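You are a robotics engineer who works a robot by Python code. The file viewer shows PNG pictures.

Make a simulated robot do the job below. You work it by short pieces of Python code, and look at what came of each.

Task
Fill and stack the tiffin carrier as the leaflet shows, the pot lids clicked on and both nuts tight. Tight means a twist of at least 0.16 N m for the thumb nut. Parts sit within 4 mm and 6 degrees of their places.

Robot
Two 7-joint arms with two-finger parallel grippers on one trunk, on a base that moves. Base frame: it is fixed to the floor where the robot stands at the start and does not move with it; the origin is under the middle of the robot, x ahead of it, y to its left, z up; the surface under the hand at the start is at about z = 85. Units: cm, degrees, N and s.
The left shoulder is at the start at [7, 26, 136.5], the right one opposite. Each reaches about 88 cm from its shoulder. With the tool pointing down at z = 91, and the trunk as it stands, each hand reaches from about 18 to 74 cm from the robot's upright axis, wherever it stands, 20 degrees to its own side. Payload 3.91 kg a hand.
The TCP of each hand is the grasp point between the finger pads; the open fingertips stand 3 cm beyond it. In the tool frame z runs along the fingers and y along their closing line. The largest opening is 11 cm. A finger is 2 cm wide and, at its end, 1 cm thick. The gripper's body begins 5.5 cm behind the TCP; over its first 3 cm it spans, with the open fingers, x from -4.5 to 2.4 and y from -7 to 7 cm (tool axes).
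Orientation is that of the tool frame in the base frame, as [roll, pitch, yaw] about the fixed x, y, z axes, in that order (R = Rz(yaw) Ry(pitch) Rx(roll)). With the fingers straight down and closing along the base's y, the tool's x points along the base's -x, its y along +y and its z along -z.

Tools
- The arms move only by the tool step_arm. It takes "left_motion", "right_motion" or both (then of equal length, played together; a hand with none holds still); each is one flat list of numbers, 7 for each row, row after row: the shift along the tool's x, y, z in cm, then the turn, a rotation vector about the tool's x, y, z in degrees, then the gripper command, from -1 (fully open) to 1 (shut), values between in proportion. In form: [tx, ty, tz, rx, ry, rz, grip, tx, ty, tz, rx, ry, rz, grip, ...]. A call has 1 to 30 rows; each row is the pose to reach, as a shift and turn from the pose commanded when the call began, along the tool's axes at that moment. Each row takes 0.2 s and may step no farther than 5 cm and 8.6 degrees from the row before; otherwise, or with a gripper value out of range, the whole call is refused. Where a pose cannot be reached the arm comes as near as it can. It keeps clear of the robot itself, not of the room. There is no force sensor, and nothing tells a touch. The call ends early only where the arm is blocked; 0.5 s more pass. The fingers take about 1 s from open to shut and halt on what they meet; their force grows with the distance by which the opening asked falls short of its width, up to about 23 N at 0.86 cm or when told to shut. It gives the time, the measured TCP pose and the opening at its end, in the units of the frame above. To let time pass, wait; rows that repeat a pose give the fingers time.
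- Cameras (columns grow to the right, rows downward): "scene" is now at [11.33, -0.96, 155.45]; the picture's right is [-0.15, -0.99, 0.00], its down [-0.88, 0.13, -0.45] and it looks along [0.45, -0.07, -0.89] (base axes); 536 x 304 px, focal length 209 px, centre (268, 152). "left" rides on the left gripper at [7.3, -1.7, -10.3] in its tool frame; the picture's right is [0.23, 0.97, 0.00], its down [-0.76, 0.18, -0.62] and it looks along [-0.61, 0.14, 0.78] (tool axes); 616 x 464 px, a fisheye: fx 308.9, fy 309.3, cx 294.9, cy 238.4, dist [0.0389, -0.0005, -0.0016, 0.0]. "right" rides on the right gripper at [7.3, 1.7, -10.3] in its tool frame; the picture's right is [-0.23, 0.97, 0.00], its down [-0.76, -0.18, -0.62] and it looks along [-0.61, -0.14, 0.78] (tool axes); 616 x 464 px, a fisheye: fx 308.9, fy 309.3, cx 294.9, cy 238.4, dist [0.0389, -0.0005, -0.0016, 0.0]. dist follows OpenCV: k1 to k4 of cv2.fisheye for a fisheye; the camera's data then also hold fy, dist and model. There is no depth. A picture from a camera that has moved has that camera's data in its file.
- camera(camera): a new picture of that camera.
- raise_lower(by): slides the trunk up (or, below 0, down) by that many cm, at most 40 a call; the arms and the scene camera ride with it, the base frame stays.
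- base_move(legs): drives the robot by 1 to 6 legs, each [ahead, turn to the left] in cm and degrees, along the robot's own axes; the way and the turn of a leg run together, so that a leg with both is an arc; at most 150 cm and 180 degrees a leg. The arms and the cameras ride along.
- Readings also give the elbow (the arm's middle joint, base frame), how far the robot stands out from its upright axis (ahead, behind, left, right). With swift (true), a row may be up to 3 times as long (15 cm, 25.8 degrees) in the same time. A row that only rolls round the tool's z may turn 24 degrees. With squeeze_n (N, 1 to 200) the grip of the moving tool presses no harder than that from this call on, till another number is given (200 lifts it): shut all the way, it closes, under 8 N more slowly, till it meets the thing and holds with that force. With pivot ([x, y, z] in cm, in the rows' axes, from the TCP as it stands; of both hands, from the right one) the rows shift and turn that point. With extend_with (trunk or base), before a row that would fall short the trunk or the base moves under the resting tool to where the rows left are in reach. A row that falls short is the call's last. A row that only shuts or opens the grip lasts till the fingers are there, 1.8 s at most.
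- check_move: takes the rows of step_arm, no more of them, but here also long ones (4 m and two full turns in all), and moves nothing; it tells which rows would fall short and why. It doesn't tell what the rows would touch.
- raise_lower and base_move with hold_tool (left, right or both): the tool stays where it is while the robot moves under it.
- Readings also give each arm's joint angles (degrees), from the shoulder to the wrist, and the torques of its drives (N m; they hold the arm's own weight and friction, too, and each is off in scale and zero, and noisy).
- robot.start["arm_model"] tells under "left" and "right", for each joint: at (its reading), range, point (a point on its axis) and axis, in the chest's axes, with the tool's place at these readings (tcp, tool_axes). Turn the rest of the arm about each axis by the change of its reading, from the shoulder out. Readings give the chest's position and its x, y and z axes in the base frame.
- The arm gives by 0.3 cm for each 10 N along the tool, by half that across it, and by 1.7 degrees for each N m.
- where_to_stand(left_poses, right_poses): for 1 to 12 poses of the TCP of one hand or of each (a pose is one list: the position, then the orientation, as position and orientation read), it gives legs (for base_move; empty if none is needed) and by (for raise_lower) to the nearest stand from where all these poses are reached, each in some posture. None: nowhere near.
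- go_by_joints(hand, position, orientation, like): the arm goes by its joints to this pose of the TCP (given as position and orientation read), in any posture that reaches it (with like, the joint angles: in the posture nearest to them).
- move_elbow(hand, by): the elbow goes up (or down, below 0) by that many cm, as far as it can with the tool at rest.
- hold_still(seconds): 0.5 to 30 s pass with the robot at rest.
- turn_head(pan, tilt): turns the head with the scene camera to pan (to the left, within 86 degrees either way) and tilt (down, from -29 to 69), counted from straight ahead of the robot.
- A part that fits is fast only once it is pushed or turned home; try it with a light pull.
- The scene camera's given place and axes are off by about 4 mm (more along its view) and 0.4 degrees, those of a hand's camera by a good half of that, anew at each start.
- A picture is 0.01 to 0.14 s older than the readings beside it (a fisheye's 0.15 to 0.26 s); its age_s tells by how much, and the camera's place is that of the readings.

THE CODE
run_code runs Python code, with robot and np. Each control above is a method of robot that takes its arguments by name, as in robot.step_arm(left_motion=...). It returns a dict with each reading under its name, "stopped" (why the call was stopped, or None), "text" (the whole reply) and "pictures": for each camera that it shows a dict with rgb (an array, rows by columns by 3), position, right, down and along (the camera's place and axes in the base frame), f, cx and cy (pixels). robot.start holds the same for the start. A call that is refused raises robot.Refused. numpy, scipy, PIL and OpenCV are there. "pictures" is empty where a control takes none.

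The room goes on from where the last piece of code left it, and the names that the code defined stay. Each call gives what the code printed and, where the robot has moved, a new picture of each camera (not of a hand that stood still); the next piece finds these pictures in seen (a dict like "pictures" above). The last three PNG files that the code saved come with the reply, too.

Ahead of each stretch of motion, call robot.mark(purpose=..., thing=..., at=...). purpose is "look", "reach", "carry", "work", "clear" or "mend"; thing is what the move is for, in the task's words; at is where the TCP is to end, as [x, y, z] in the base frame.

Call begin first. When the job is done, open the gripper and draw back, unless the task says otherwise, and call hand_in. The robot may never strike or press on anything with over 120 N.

Request:
begin()

```text
The code runs in /workdir/runs/start0.
t: 0.0
left_position: [56.13, 26.78, 112.22]
left_orientation: [180.0, -0.1, 180.0]
left_opening: 11.01
left_joint angles: [99.0, 32.8, -101.1, 91.0, -83.6, 7.5, 147.9]
left_joint torques: [21.02, 0.62, 4.68, -0.1, -0.08, -0.25, 0.22]
left_elbow: [40.19, 44.18, 140.99]
right_position: [37.24, -10.67, 110.68]
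right_orientation: [-180.0, -0.1, -179.9]
right_opening: 11.0
right_joint angles: [98.1, 14.8, -98.6, 131.1, -80.0, 1.7, -154.1]
right_joint torques: [16.76, 2.04, 10.42, 0.32, 0.03, 0.08, 0.18]
right_elbow: [44.13, -32.8, 141.52]
trunk travel left (down, up): [-87.5, 6.5]
robot x, y, heading: [0.16, 0.41, -0.2]
stands out: [61.4, 28.4, 51.5, 39.9]
chest position: [0.16, 0.04, 136.59]
chest axes: [[1.0, 0.0, -0.0002], [0.0, 1.0, -0.0001], [0.0002, 0.0001, 1.0]]
head pan, tilt: [-8.7, 63.0]
at 0 s; pictures: scene, right, left
```

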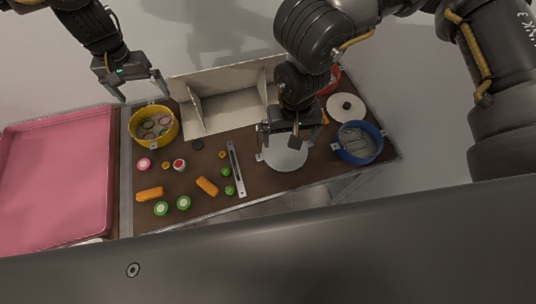

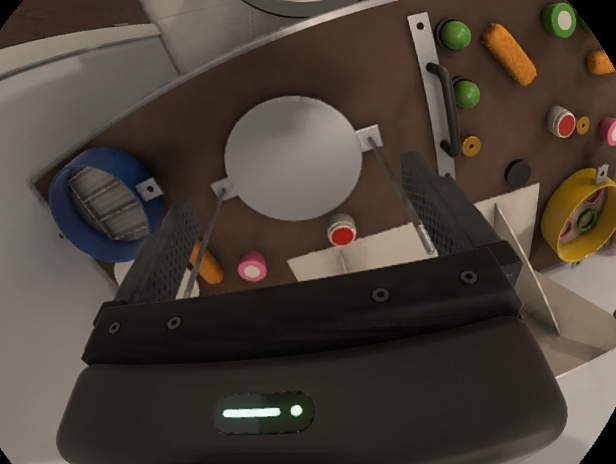

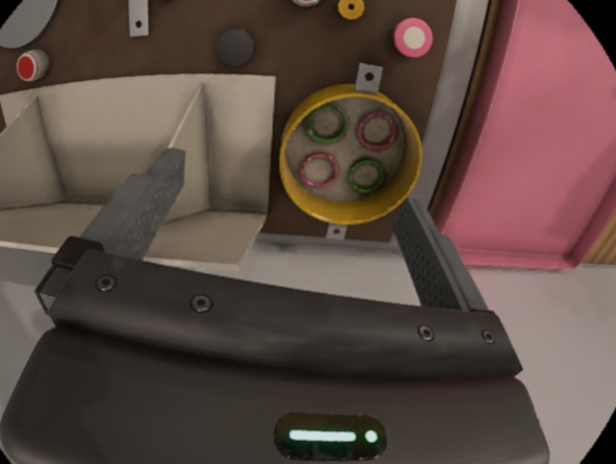

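```python
import numpy as np, cv2
from PIL import Image
print(robot.start.keys())
for k,v in robot.start['pictures'].items():
    print(k,{a:(b if a!='rgb' else b.shape) for a,b in v.items()})
def save(p,name,s=2,crop=None):
    im=p['rgb'] if isinstance(p,dict) else p
    if crop: im=im[crop[1]:crop[3],crop[0]:crop[2]]
    im=cv2.resize(im,None,fx=s,fy=s,interpolation=cv2.INTER_CUBIC)
    Image.fromarray(im).save(name)
P=robot.start['pictures']
save(P['scene'],'a.png',5,(100,30,420,250))
save(P['right'],'b.png',2.5)
save(P['left'],'c.png',2.5)
print(robot.start['arm_model'])
print([m for m in dir(robot) if not m.startswith('_')])
```

```text
dict_keys(['stopped', 'text', 't', 'left_position', 'left_orientation', 'left_opening', 'left_joint angles', 'left_joint torques', 'left_elbow', 'right_position', 'right_orientation', 'right_opening', 'right_joint angles', 'right_joint torques', 'right_elbow', 'trunk travel left (down, up)', 'robot x, y, heading', 'stands out', 'chest position', 'chest axes', 'head pan, tilt', 'pictures', 'arm_model'])
scene {'position': array([ 11.33,  -0.96, 155.45]), 'right': array([-1.514e-01, -9.885e-01,  1.000e-04]), 'down': array([-0.8805,  0.1348, -0.4545]), 'along': array([ 0.4493, -0.0689, -0.8907]), 'f': 208.7, 'cx': 268.0, 'cy': 152.0, 'age_s': 0.027, 'rgb': (304, 536, 3)}
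right {'position': array([ 29.99,  -9.06, 120.94]), 'right': array([ 2.264e-01,  9.740e-01, -5.000e-04]), 'down': array([ 0.7621, -0.1768,  0.6229]), 'along': array([ 0.6066, -0.1414, -0.7823]), 'f': 308.9, 'cx': 294.9, 'cy': 238.4, 'fy': 309.3, 'dist': array([ 0.0389, -0.0005, -0.0016,  0.    ]), 'model': 'fisheye', 'age_s': 0.22, 'rgb': (464, 616, 3)}
left {'position': array([ 48.83,  25.19, 122.65]), 'right': array([-0.2265,  0.974 ,  0.    ]), 'down': array([0.7622, 0.1772, 0.6226]), 'along': array([ 0.6065,  0.141 , -0.7826]), 'f': 308.9, 'cx': 294.9, 'cy': 238.4, 'fy': 309.3, 'dist': array([ 0.0389, -0.0005, -0.0016,  0.    ]), 'model': 'fisheye', 'age_s': 0.254, 'rgb': (464, 616, 3)}
{'left': {'at': [98.96, 32.79, -101.1, 91.05, -83.65, 7.47, 147.94], 'range': [[-66.0, 170.0], [-23.0, 147.0], [-147.0, 147.0], [2.0, 144.0], [-84.0, 84.0], [-115.0, 115.0], [-172.0, 172.0]], 'point': [[6.97, 18.77, 0.01], [6.97, 26.0, 0.01], [16.4, 32.15, 1.5], [40.12, 43.94, 4.64], [55.25, 26.2, 2.5], [56.1, 26.73, -5.19], [56.09, 26.73, -10.69]], 'axis': [[0.0, -1.0, -0.0001], [-0.156, -0.0001, 0.9878], [-0.8304, -0.5415, -0.1312], [0.0501, 0.1619, -0.9855], [-0.8404, -0.5264, -0.1292], [-0.5308, 0.8475, 0.0], [0.0007, 0.0004, 1.0]], 'slides': [False, False, False, False, False, False, False], 'tcp': [56.08, 26.72, -24.19], 'tool_axes': [[-1.0, -0.0001, 0.0007], [-0.0001, 1.0, -0.0004], [-0.0007, -0.0004, -1.0]]}, 'right': {'at': [98.11, 14.78, -98.57, 131.07, -79.98, 1.68, -154.12], 'range': [[-66.0, 170.0], [-23.0, 147.0], [-147.0, 147.0], [2.0, 144.0], [-84.0, 84.0], [-115.0, 115.0], [-172.0, 172.0]], 'point': [[6.97, -18.79, 0.01], [6.97, -26.03, 0.01], [17.84, -28.92, 1.56], [44.03, -32.71, 4.83], [36.97, -10.74, 0.88], [37.17, -10.64, -6.87], [37.17, -10.64, -12.37]], 'axis':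 [[0.0, -1.0, -0.0001], [0.1413, 0.0001, -0.99], [0.9572, -0.255, 0.1366], [-0.1021, 0.1439, 0.9843], [0.8995, 0.4359, 0.0296], [-0.436, 0.8999, -0.0001], [0.0002, 0.0001, -1.0]], 'slides': [False, False, False, False, False, False, False], 'tcp': [37.18, -10.64, -25.87], 'tool_axes': [[-1.0, 0.0005, -0.0002], [0.0005, 1.0, 0.0001], [0.0002, 0.0001, -1.0]]}}
['Refused', 'start']
at 0 s; pictures: a.png, b.png, c.png
```

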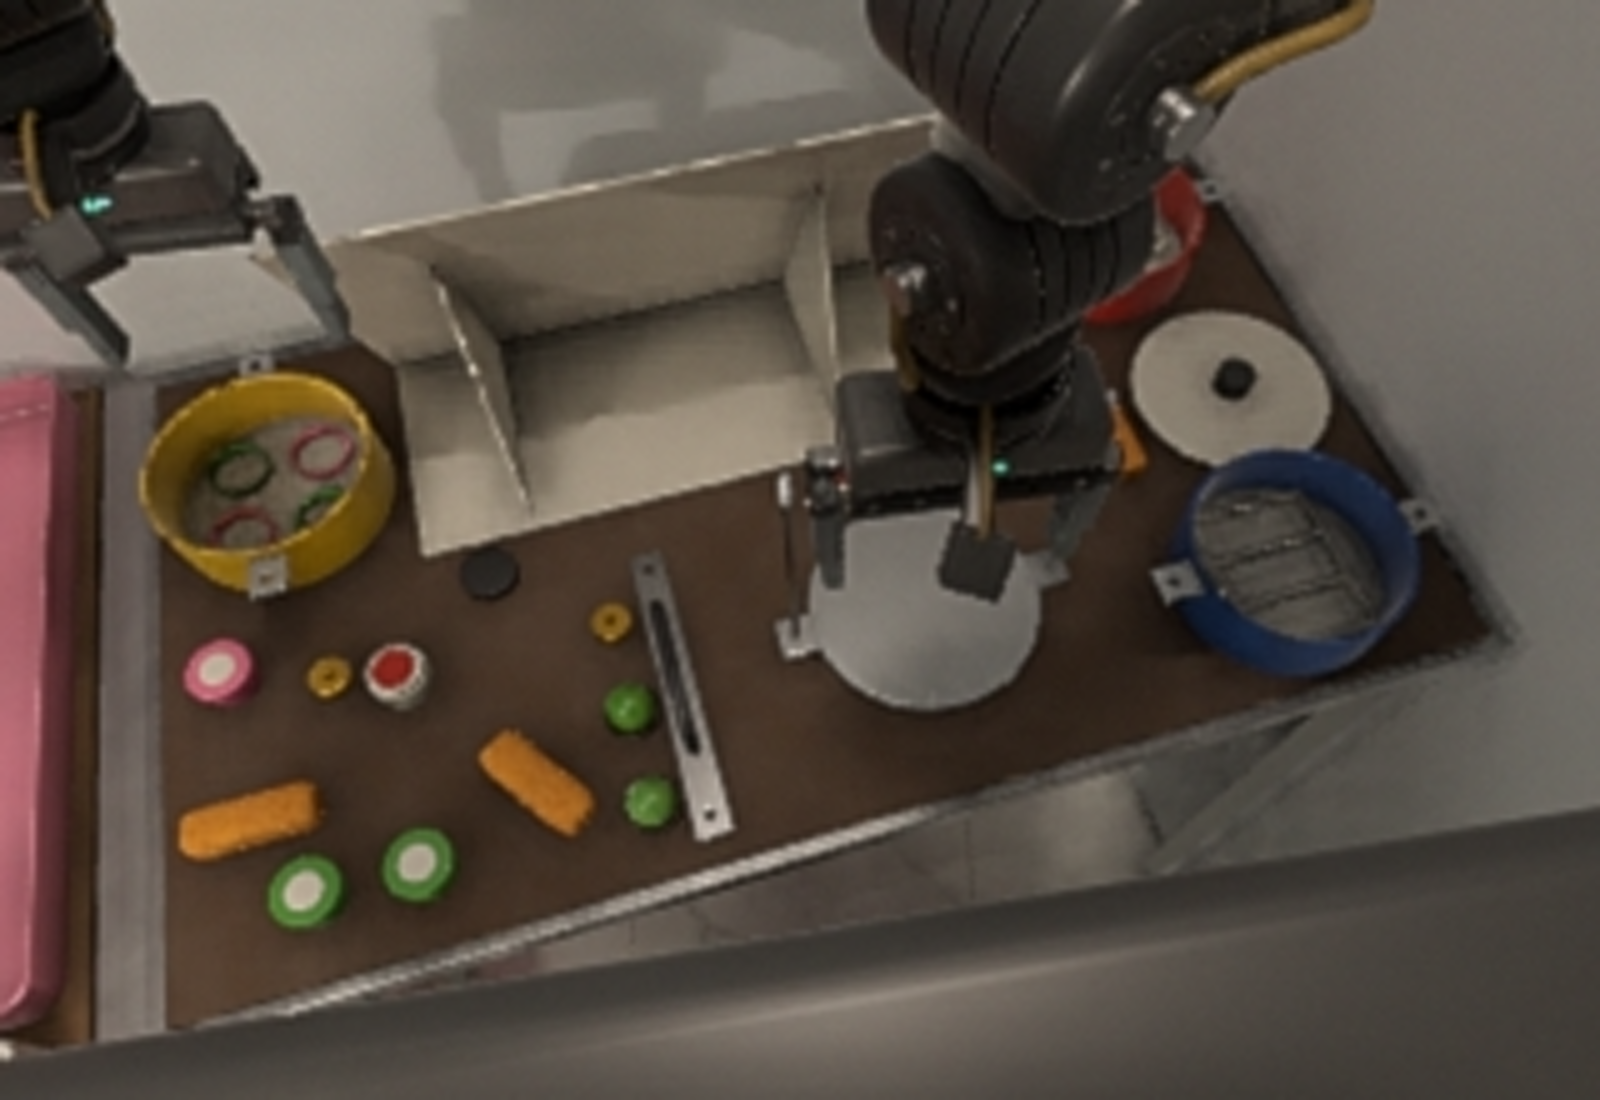

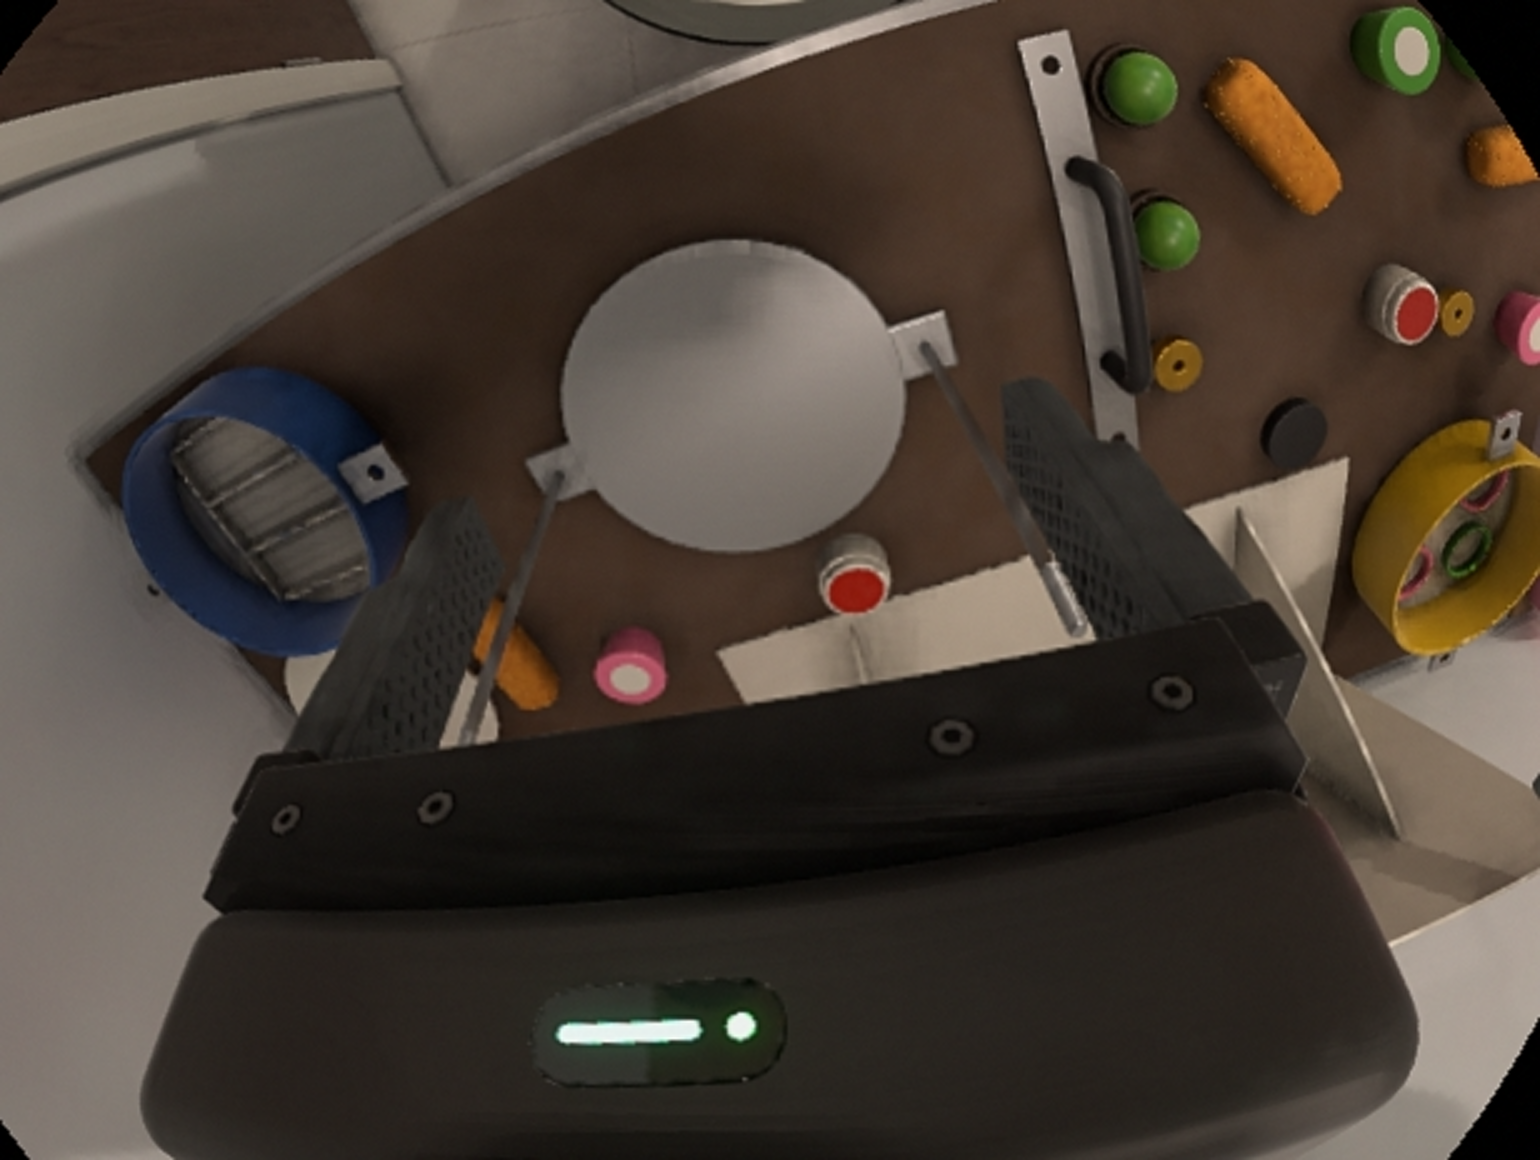

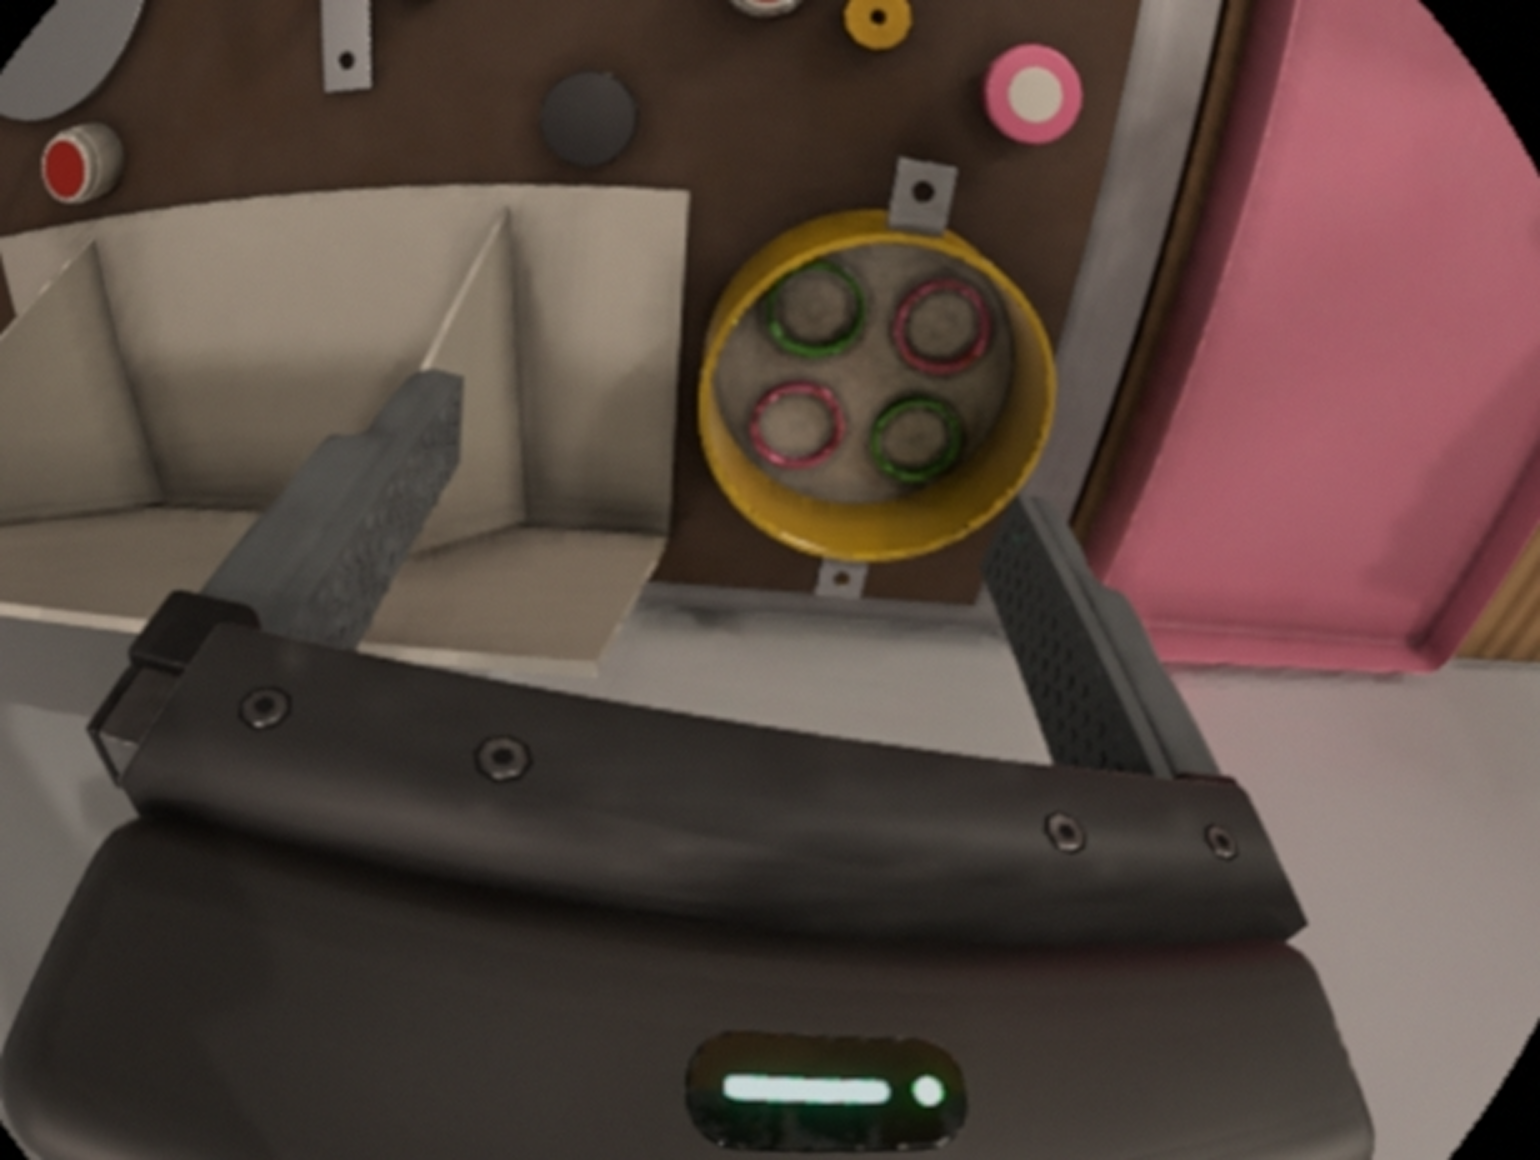

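```python
robot.mark(purpose="look", thing="leaflet", at=[37.24,-10.67,110.68])
r=robot.turn_head(pan=0,tilt=30)
print(r['text'])
print(r['pictures'].keys())
```

```text
t: 1.4
left_position: [56.13, 26.78, 112.22]
left_orientation: [180.0, -0.1, 180.0]
left_opening: 11.01
left_joint angles: [99.0, 32.8, -101.1, 91.0, -83.6, 7.5, 147.9]
left_joint torques: [21.17, 0.62, 4.82, -0.02, -0.1, -0.18, 0.2]
left_elbow: [40.19, 44.18, 140.99]
right_position: [37.24, -10.68, 110.67]
right_orientation: [-180.0, -0.1, -179.9]
right_opening: 11.0
right_joint angles: [98.1, 14.8, -98.6, 131.1, -80.0, 1.7, -154.1]
right_joint torques: [16.92, 1.42, 9.74, 0.35, 0.16, 0.1, 0.11]
right_elbow: [44.13, -32.8, 141.52]
trunk travel left (down, up): [-87.5, 6.5]
robot x, y, heading: [0.16, 0.41, -0.2]
stands out: [61.4, 28.4, 51.5, 39.9]
chest position: [0.16, 0.04, 136.59]
chest axes: [[1.0, 0.0, -0.0002], [0.0, 1.0, -0.0001], [0.0002, 0.0001, 1.0]]
head pan, tilt: [0.1, 30.0]
dict_keys([])
at 1 s; pictures: scene
```

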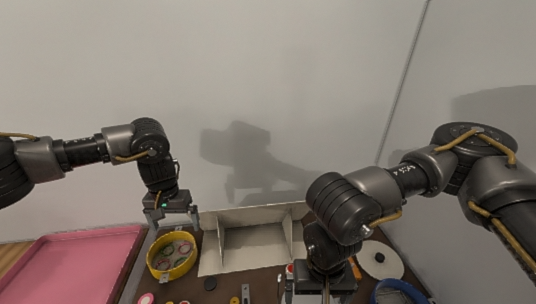

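```python
from scipy.spatial.transform import Rotation as Rot
def ray(p,u,v):
    if p.get('model')=='fisheye':
        x=(u-p['cx'])/p['f']; y=(v-p['cy'])/p['fy']
        td=np.hypot(x,y); th=td; k=p['dist']
        for _ in range(20):
            th=td/(1+k[0]*th**2+k[1]*th**4+k[2]*th**6+k[3]*th**8)
        s=np.sin(th)/max(td,1e-9)
        d=np.array([x*s,y*s,np.cos(th)])
    else:
        d=np.array([(u-p['cx'])/p['f'],(v-p['cy'])/p['f'],1.]); d/=np.linalg.norm(d)
    return np.array(p['position'],float), d[0]*p['right']+d[1]*p['down']+d[2]*p['along']
def proj(p,X):
    X=np.asarray(X,float); d=X-p['position']
    x=d@p['right']; y=d@p['down']; z=d@p['along']
    if p.get('model')=='fisheye':
        r=np.hypot(x,y); th=np.arctan2(r,z); k=p['dist']
        td=th*(1+k[0]*th**2+k[1]*th**4+k[2]*th**6+k[3]*th**8)
        s=td/np.maximum(r,1e-9)
        return np.stack([p['cx']+p['f']*x*s,p['cy']+p['fy']*y*s],-1)
    return np.stack([p['cx']+p['f']*x/z,p['cy']+p['f']*y/z],-1)
def onz(p,u,v,z):
    o,d=ray(p,u,v); return o+d*(z-o[2])/d[2]
def tri(*obs):
    A=np.zeros((3,3)); b=np.zeros(3); L=[]
    for p,u,v in obs:
        o,d=ray(p,u,v); d=d/np.linalg.norm(d); M=np.eye(3)-np.outer(d,d); A+=M; b+=M@o; L.append((M,o))
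    X=np.linalg.solve(A,b)
    return X.round(2),[round(float(np.linalg.norm(M@(X-o))),2) for M,o in L]
def ortho(p,z,x0,x1,y0,y1,s=20):
    # picture up = +x, left=+y
    xs=x1-(np.arange(int((x1-x0)*s))+.5)/s; ys=y1-(np.arange(int((y1-y0)*s))+.5)/s
    X,Y=np.meshgrid(xs,ys,indexing='ij')
    uv=proj(p,np.stack([X,Y,np.full_like(X,z)],-1)).astype(np.float32)
    return cv2.remap(p['rgb'],uv[...,0],uv[...,1],cv2.INTER_CUBIC)
def grid(im,x0,x1,y0,y1,s,step=5):
    im=im.copy()
    for x in np.arange(np.ceil(x0/step)*step,x1,step):
        r=int((x1-x)*s); im[r,::3]=(0,255,255); cv2.putText(im,'%g'%x,(2,r-2),0,.5,(0,255,255),1)
    for y in np.arange(np.ceil(y0/step)*step,y1,step):
        c=int((y1-y)*s)
        if c<im.shape[1]: im[::3,c]=(0,255,255); cv2.putText(im,'%g'%y,(c+2,12),0,.5,(0,255,255),1)
    return im
S0,R0,L0=P['scene'],P['right'],P['left']
S1=seen['scene']
def s0(u,v): return (S0,100+(u+.5)/5-.5,30+(v+.5)/5-.5)
def r0(u,v): return (R0,(u+.5)/2.5-.5,(v+.5)/2.5-.5)
def l0(u,v): return (L0,(u+.5)/2.5-.5,(v+.5)/2.5-.5)
print('stand front corner',tri(s0(423,556),r0(1348,460),l0(689,192)))
print('bar hole',tri(s0(648,568),r0(1120,439),l0(347,60)))
print('nut',tri(s0(329,677),r0(1459,313),l0(878,16)))
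print('yellow lug',tri(s0(266,578),r0(1506,433),l0(923,190)))
print('stand back corner',tri(s0(398,364),l0(668,535)))
print('stand top corner',tri(s0(253,258),l0(597,665),r0(1392,943)))
print('rod L foot',tri(s0(796,635),r0(925,347)))
print('rod L top',tri(s0(785,478),r0(1078,630)))
print('table back edge',onz(*l0(975,603),85),onz(*l0(650,582),85), onz(*s0(1500,635),85),onz(*s0(1190,160),85),onz(*s0(170,1030),85))
save(S1,'a.png',3)
Image.fromarray(grid(ortho(S0,85,15,75,-45,45,16),15,75,-45,45,16)).save('b.png')
```

```text
stand front corner (array([55.35, 24.27, 85.94]), [0.69, 0.51, 0.48])
bar hole (array([51.2 ,  7.36, 86.52]), [0.76, 0.53, 0.47])
nut (array([45.51, 30.18, 87.27]), [0.6, 0.51, 0.41])
yellow lug (array([52.12, 33.49, 90.56]), [0.75, 0.53, 0.47])
stand back corner (array([72.55, 26.52, 88.54]), [0.5, 0.5])
stand top corner (array([ 67.71,  23.74, 107.19]), [4.68, 2.75, 6.61])
rod L foot (array([45.14, -2.85, 84.82]), [0.4, 0.4])
rod L top (array([ 45.45,  -2.83, 105.49]), [0.12, 0.12])
table back edge [75.04632495 46.98109903 85.        ] [78.10637198 26.43051008 85.        ] [ 37.48896963 -54.873544    85.        ] [ 90.55410068 -47.3597059   85.        ] [24.07566038 39.8641816  85.        ]
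Traceback (most recent call last):
  File "code3", line 60, in <module>
    Image.fromarray(grid(ortho(S0,85,15,75,-45,45,16),15,75,-45,45,16)).save('b.png')
                    ~~~~^^^^^^^^^^^^^^^^^^^^^^^^^^^^^^^^^^^^^^^^^^^^^^
  File "code3", line 40, in grid
    r=int((x1-x)*s); im[r,::3]=(0,255,255); cv2.putText(im,'%g'%x,(2,r-2),0,.5,(0,255,255),1)
                     ~~^^^^^^^
IndexError: index 960 is out of bounds for axis 0 with size 960
at 1 s; pictures: a.png
```

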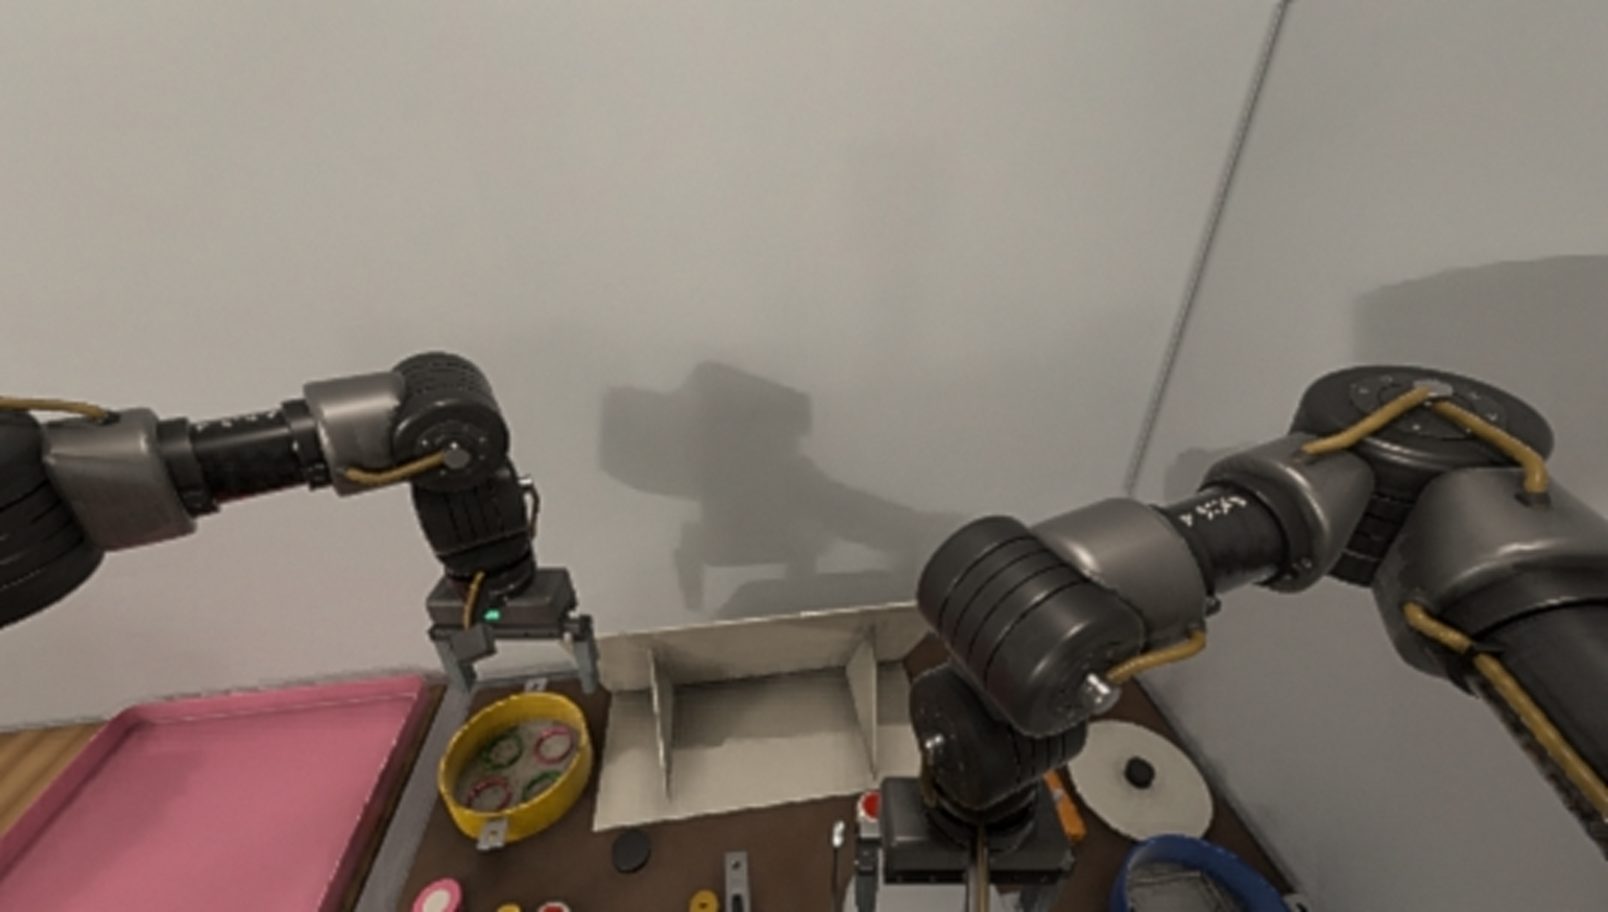

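```python
def grid(im,x0,x1,y0,y1,s,step=5):
    im=im.copy()
    for x in np.arange(np.ceil(x0/step)*step,x1,step):
        r=int((x1-x)*s)
        if r<im.shape[0]: im[r,::3]=(0,255,255); cv2.putText(im,'%g'%x,(2,r-2),0,.5,(0,255,255),1)
    for y in np.arange(np.ceil(y0/step)*step,y1,step):
        c=int((y1-y)*s)
        if c<im.shape[1]: im[::3,c]=(0,255,255); cv2.putText(im,'%g'%y,(c+2,12),0,.5,(0,255,255),1)
    return im
print('top corner',tri(s0(253,258),l0(597,665)))
print('rib top',tri(s0(432,268),l0(400,560)))
print('rib front',tri(s0(529,510),l0(507,208),r0(1240,510)))
print('rib back',tri(s0(505,340),l0(524,522)))
print('rib2 back',tri(s0(783,280),l0(160,505)))
print('rib2 front',tri(l0(95,242),r0(853,628)))
print('rib top r',tri(s0(432,268),r0(1398,835)))
Image.fromarray(grid(ortho(S0,85,15,95,-60,50,14),15,95,-60,50,14)).save('a.png')
Image.fromarray(grid(ortho(R0,85,15,95,-60,50,14),15,95,-60,50,14)).save('b.png')
Image.fromarray(grid(ortho(L0,85,15,95,-60,50,14),15,95,-60,50,14)).save('c.png')
```

```text
top corner (array([ 59.37,  24.8 , 112.49]), [0.38, 0.38])
rib top (array([ 64.59,  17.78, 104.92]), [0.87, 0.87])
rib front (array([57.56, 16.03, 86.47]), [0.98, 0.57, 0.63])
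rib back (array([74.93, 18.31, 86.89]), [0.79, 0.79])
rib2 back (array([77.61, -5.93, 87.72]), [0.52, 0.52])
rib2 front (array([60.91, -9.12, 85.89]), [0.14, 0.14])
rib top r (array([ 65.24,  17.7 , 105.33]), [0.12, 0.12])
at 1 s; pictures: a.png, b.png, c.png
```

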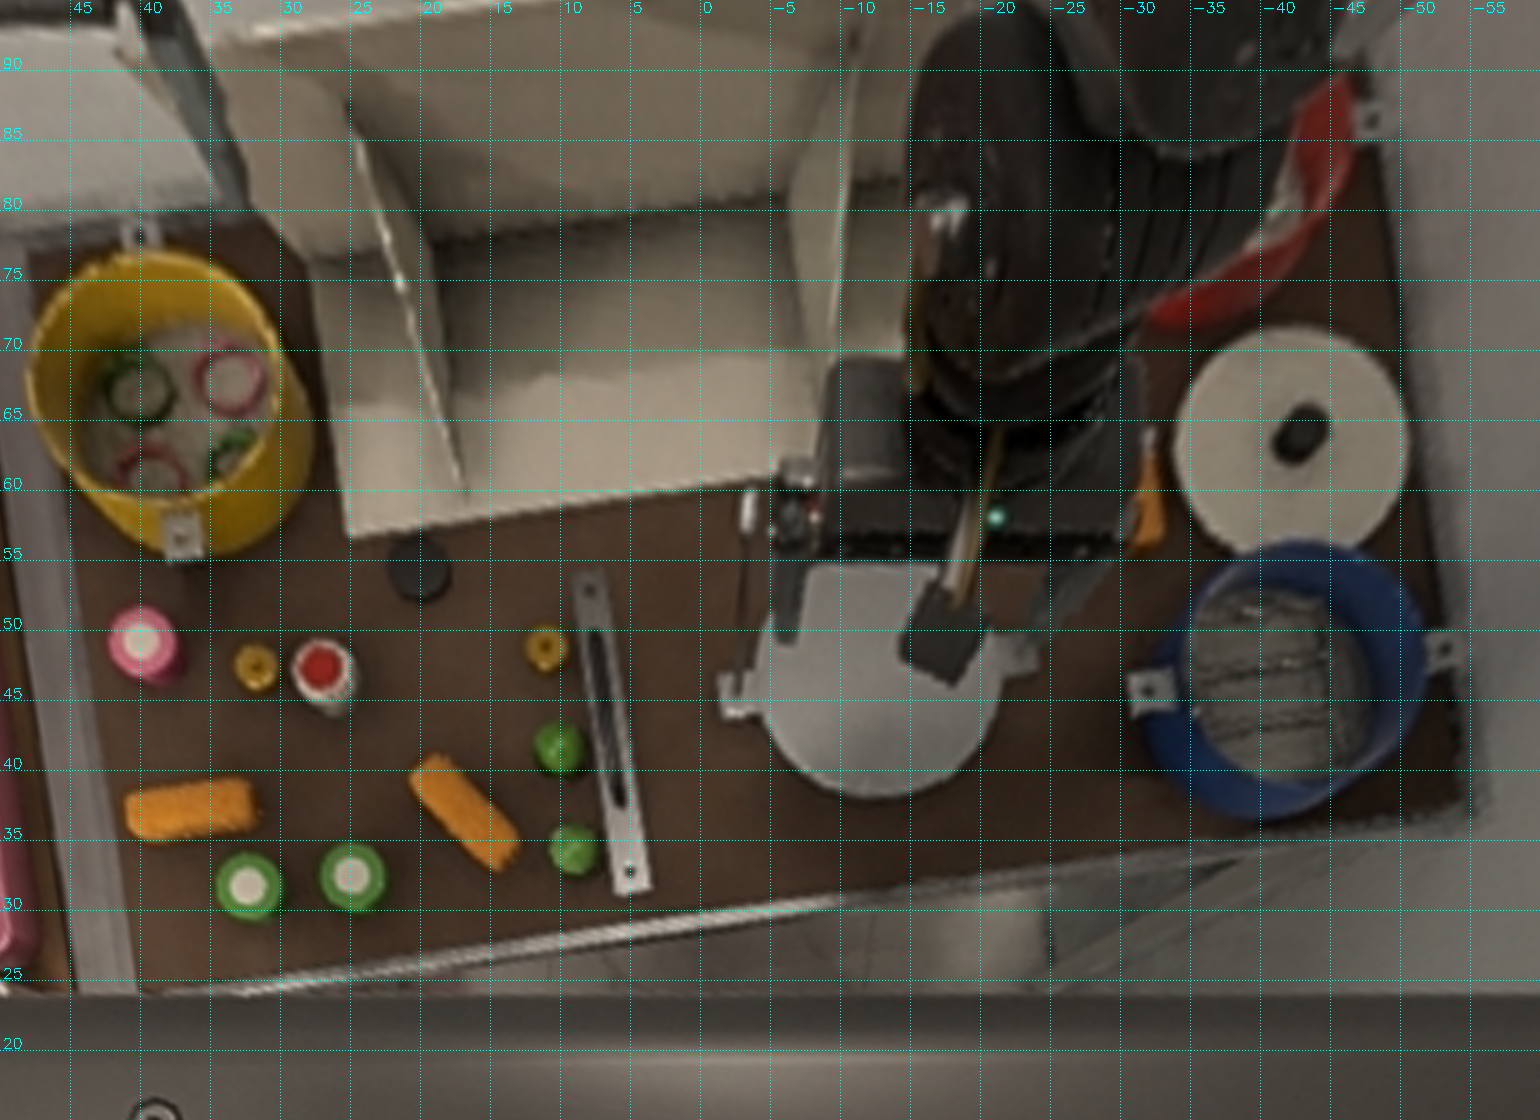

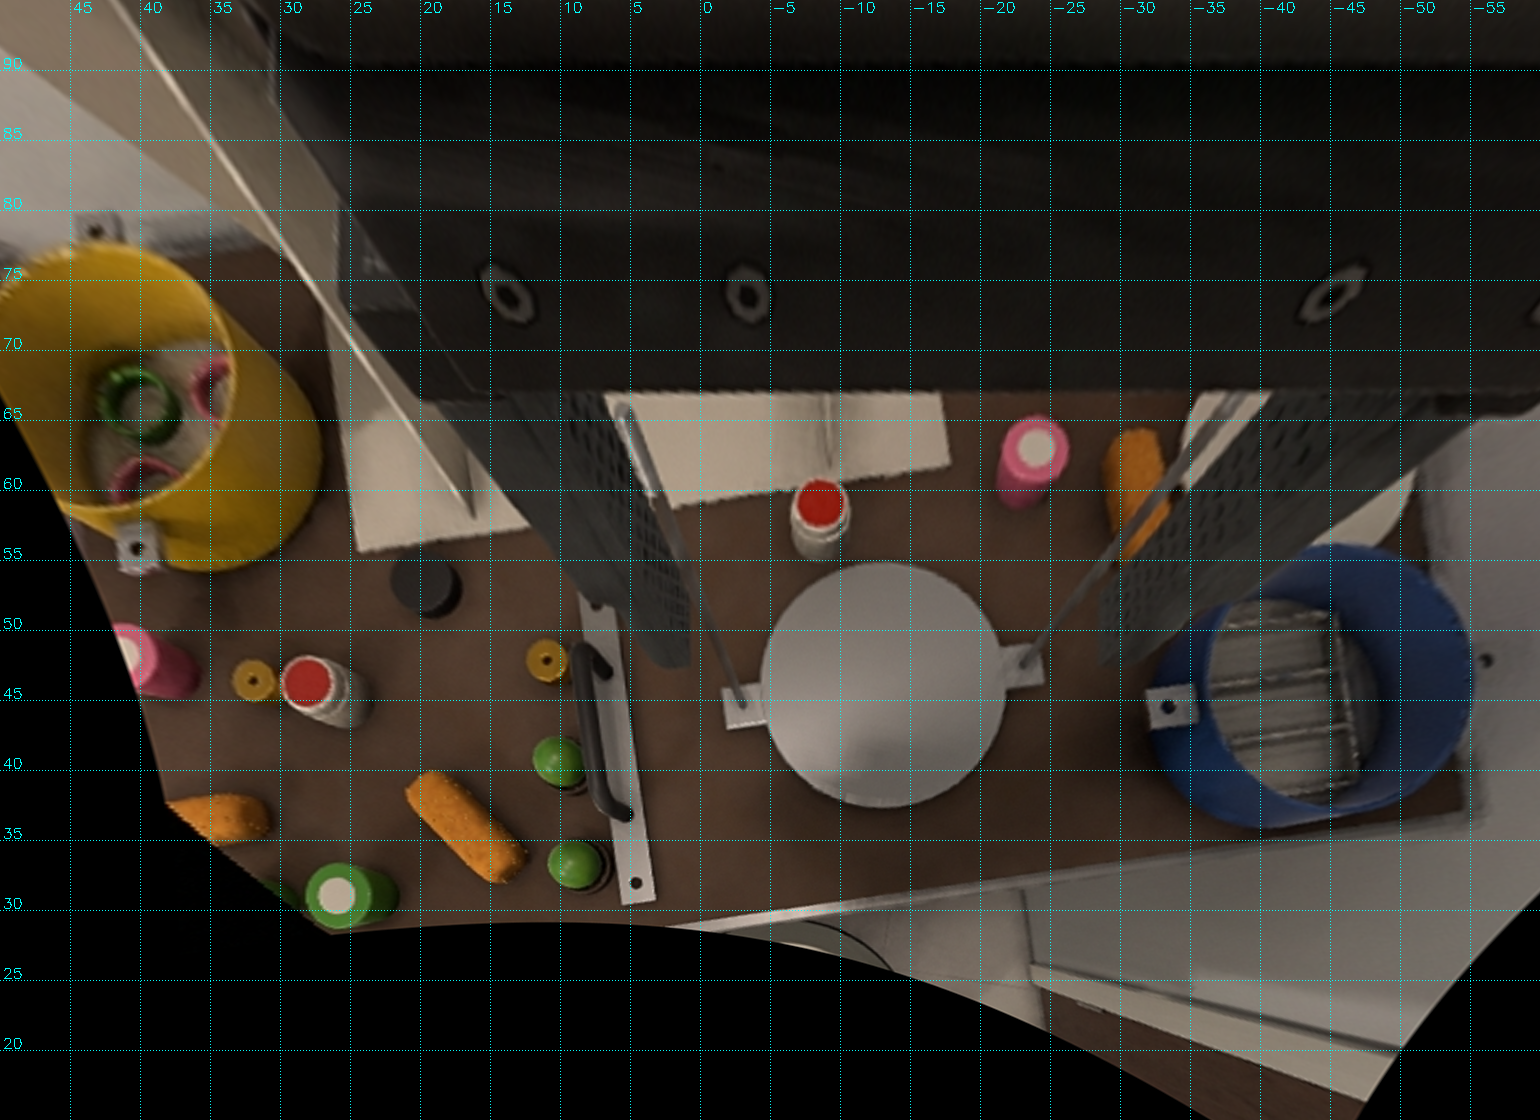

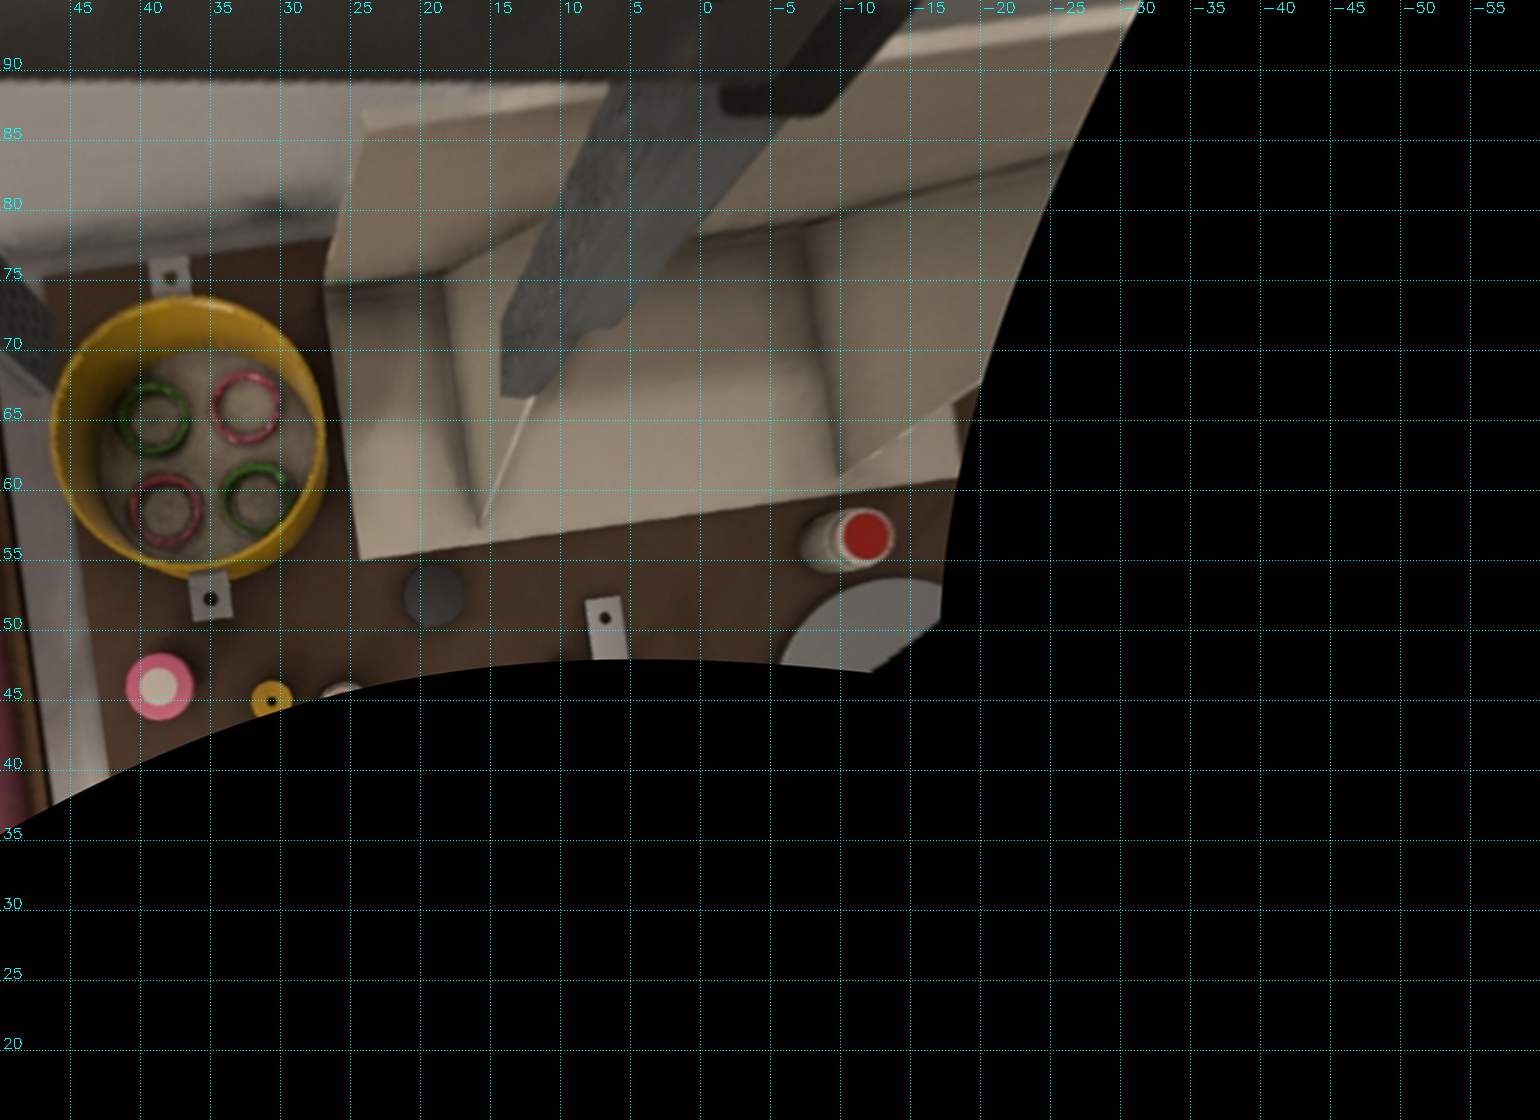

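```python
from scipy.spatial.transform import Slerp
def RPY(o): return Rot.from_euler('xyz',o,degrees=True)
def DOWN(yaw,tilt=0,side=0):
    # tilt>0: fingers lean toward tool +x
    return RPY([180,0,yaw])*Rot.from_euler('y',tilt,degrees=True)*Rot.from_euler('x',side,degrees=True)
st=robot.start
CMD={h:[np.array(st[h+'_position'],float),RPY(st[h+'_orientation']),-1.0] for h in ('left','right')}
LAST=dict(st)
def G(w): return float(np.clip(1-2*w/11.0,-1,1))
def plan(h,wps,v=4.0,w=8.0,start=None):
    """wps: list of (pos,R,opening or None[,v]); returns list of absolute (pos,R,g)"""
    p,R,g=start or CMD[h]; out=[]
    for wp in wps:
        p1=np.array(wp[0],float) if wp[0] is not None else p
        R1=wp[1] if len(wp)>1 and wp[1] is not None else R
        g1=G(wp[2]) if len(wp)>2 and wp[2] is not None else g
        vv=wp[3] if len(wp)>3 else v
        rv=(R.inv()*R1).as_rotvec(); a=np.degrees(np.linalg.norm(rv))
        n=max(1,int(np.ceil(max(np.linalg.norm(p1-p)/vv,a/w)-1e-6)))
        for i in range(1,n+1):
            t=i/n; out.append((p+(p1-p)*t,R*Rot.from_rotvec(rv*t),g+(g1-g)*t))
        p,R,g=p1,R1,g1
    return out
def rows(h,path,base=None):
    p0,R0,_=base or CMD[h]; o=[]
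    for p,R,g in path:
        o+=list(R0.inv().apply(p-p0))+list((R0.inv()*R).as_rotvec(degrees=True))+[float(np.clip(g,-1,1))]
    return [round(float(x),4) for x in o]
def brief(r,hs=('left','right')):
    for h in hs:
        print(h,'t',r['t'],'pos',r[h+'_position'],'ori',r[h+'_orientation'],'open',r[h+'_opening'],'err',(np.array(r[h+'_position'])-CMD[h][0]).round(2),'q',r[h+'_joint angles'])
    if r['stopped']: print('STOPPED',r['stopped']); print(r['text'])
def run(left=None,right=None,quiet=False,**kw):
    global LAST
    ps={k:list(v) for k,v in (('left',left),('right',right)) if v}
    n=max(len(v) for v in ps.values())
    for v in ps.values(): v+= [v[-1]]*(n-len(v))
    for i in range(0,n,30):
        a={h+'_motion':rows(h,v[i:i+30]) for h,v in ps.items()}
        r=robot.step_arm(**a,**kw); LAST=r
        for h,v in ps.items(): CMD[h]=list(v[i:i+30][-1])
        if r['stopped']:
            brief(r,ps.keys()); raise RuntimeError('stopped')
    if not quiet: brief(r,ps.keys())
    return r
def chk(h,path):
    if len(path)>30:
        idx=np.linspace(0,len(path)-1,30).round().astype(int); path=[path[i] for i in idx]
    r=robot.check_move(**{h+'_motion':rows(h,path)}); print(r['text']); return r
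AM=st['arm_model']
def fk(h,q,chest=None):
    m=AM[h]; p=np.array(m['tcp'],float); R=Rot.from_matrix(np.array(m['tool_axes']).T)
    for i in range(6,-1,-1):
        a=np.array(m['axis'][i]); a=a/np.linalg.norm(a); c=np.array(m['point'][i])
        Q=Rot.from_rotvec(a*np.radians(q[i]-m['at'][i])); p=c+Q.apply(p-c); R=Q*R
    return p+np.array(chest if chest is not None else LAST['chest position']),R
path=plan('right',[([44,-8,120],DOWN(135)),([62,0,120],DOWN(40)),([68,2,118],DOWN(8))])
print(len(path)); chk('right',path)
```

```text
22
right hand would fall short: row 21, 22 (row 21: joint 2, 3 at its end (1 is at the shoulder); short by 1.0 cm and 4.0 degrees; another posture of the arm reaches the last pose; with extend_with the robot looks for a place from which the rows are in reach)
at 1 s; pictures: scene
```

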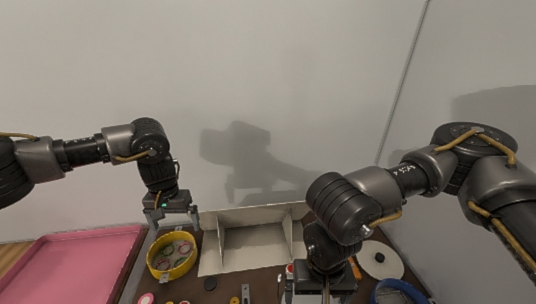

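```python
from scipy.optimize import least_squares
def ik(h,p,R,q0=None,chest=None,wq=0.002):
    m=AM[h]; rg=np.array(m['range'],float); q0=np.array(q0 if q0 is not None else LAST[h+'_joint angles'],float)
    q0=np.clip(q0,rg[:,0]+.01,rg[:,1]-.01)
    def f(q):
        a,B=fk(h,q,chest); return np.r_[a-p,(B.inv()*R).as_rotvec()*20,wq*(q-q0)]
    s=least_squares(f,q0,bounds=(rg[:,0],rg[:,1])); return s.x.round(1),round(float(np.linalg.norm(s.fun[:6])),2)
for end,R in [([68,-3,118],DOWN(8)),([69,-2,117],DOWN(8,5)),([69,0,116],DOWN(8,5)),([68,-2,116],DOWN(8,0))]:
    path=plan('right',[([44,-9,120],DOWN(135)),([62,-4,120],DOWN(40)),(end,R)])
    print(end,len(path)); chk('right',path); print(ik('right',np.array(end),R,[98,0,-98,60,-80,0,20]))
```

```text
[68, -3, 118] 22
right hand would fall short: row 22 (row 22: joint 3 at its end (1 is at the shoulder); short by 0.9 cm and 4.0 degrees; another posture of the arm reaches the last pose; with extend_with the robot looks for a place from which the rows are in reach)
(array([ 106. ,  -19. , -147. ,   32.5,  -60. ,   59. ,  -37.1]), 0.45)
[69, -2, 117] 23
every row is in reach
(array([ 106.7,  -18.4, -147. ,   37.1,  -51.9,   53.4,  -28.8]), 0.01)
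[69, 0, 116] 23
right hand would fall short: row 23 (row 23: joint 2, 3 at its end (1 is at the shoulder); short by 0.8 cm and 2.0 degrees; another posture of the arm reaches the last pose; with extend_with the robot looks for a place from which the rows are in reach)
(array([ 102.8,  -21.9, -147. ,   28.9,  -56.5,   54.4,  -33. ]), 0.27)
[68, -2, 116] 22
right hand would fall short: row 22 (row 22: joint 3 at its end (1 is at the shoulder); short by 1.1 cm and 4.0 degrees; another posture of the arm reaches the last pose; with extend_with the robot looks for a place from which the rows are in reach)
(array([ 103.7,  -20. , -147. ,   31.2,  -58.9,   57.6,  -35.8]), 0.55)
at 1 s; pictures: scene
```

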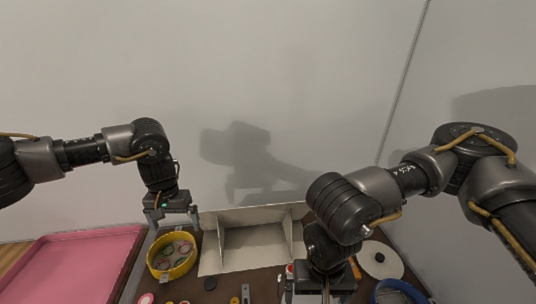

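```python
robot.mark(purpose="look", thing="leaflet", at=[69,-2,117])
path=plan('right',[([44,-9,120],DOWN(135)),([62,-4,120],DOWN(40)),([69,-2,117],DOWN(8,5))])
r=run(right=path)
def cam(c):
    return robot.camera(camera=c)['pictures'][c]
R1=cam('right')
save(R1,'a.png',3)
```

```text
right t 6.4 pos [68.89, -1.89, 116.97] ori [180.0, -4.9, 7.9] open 11.0 err [-0.11  0.11 -0.03] q [103.1, -20.9, -145.9, 27.0, -61.5, 55.1, -38.8]
at 6 s; pictures: scene, right, a.png
```

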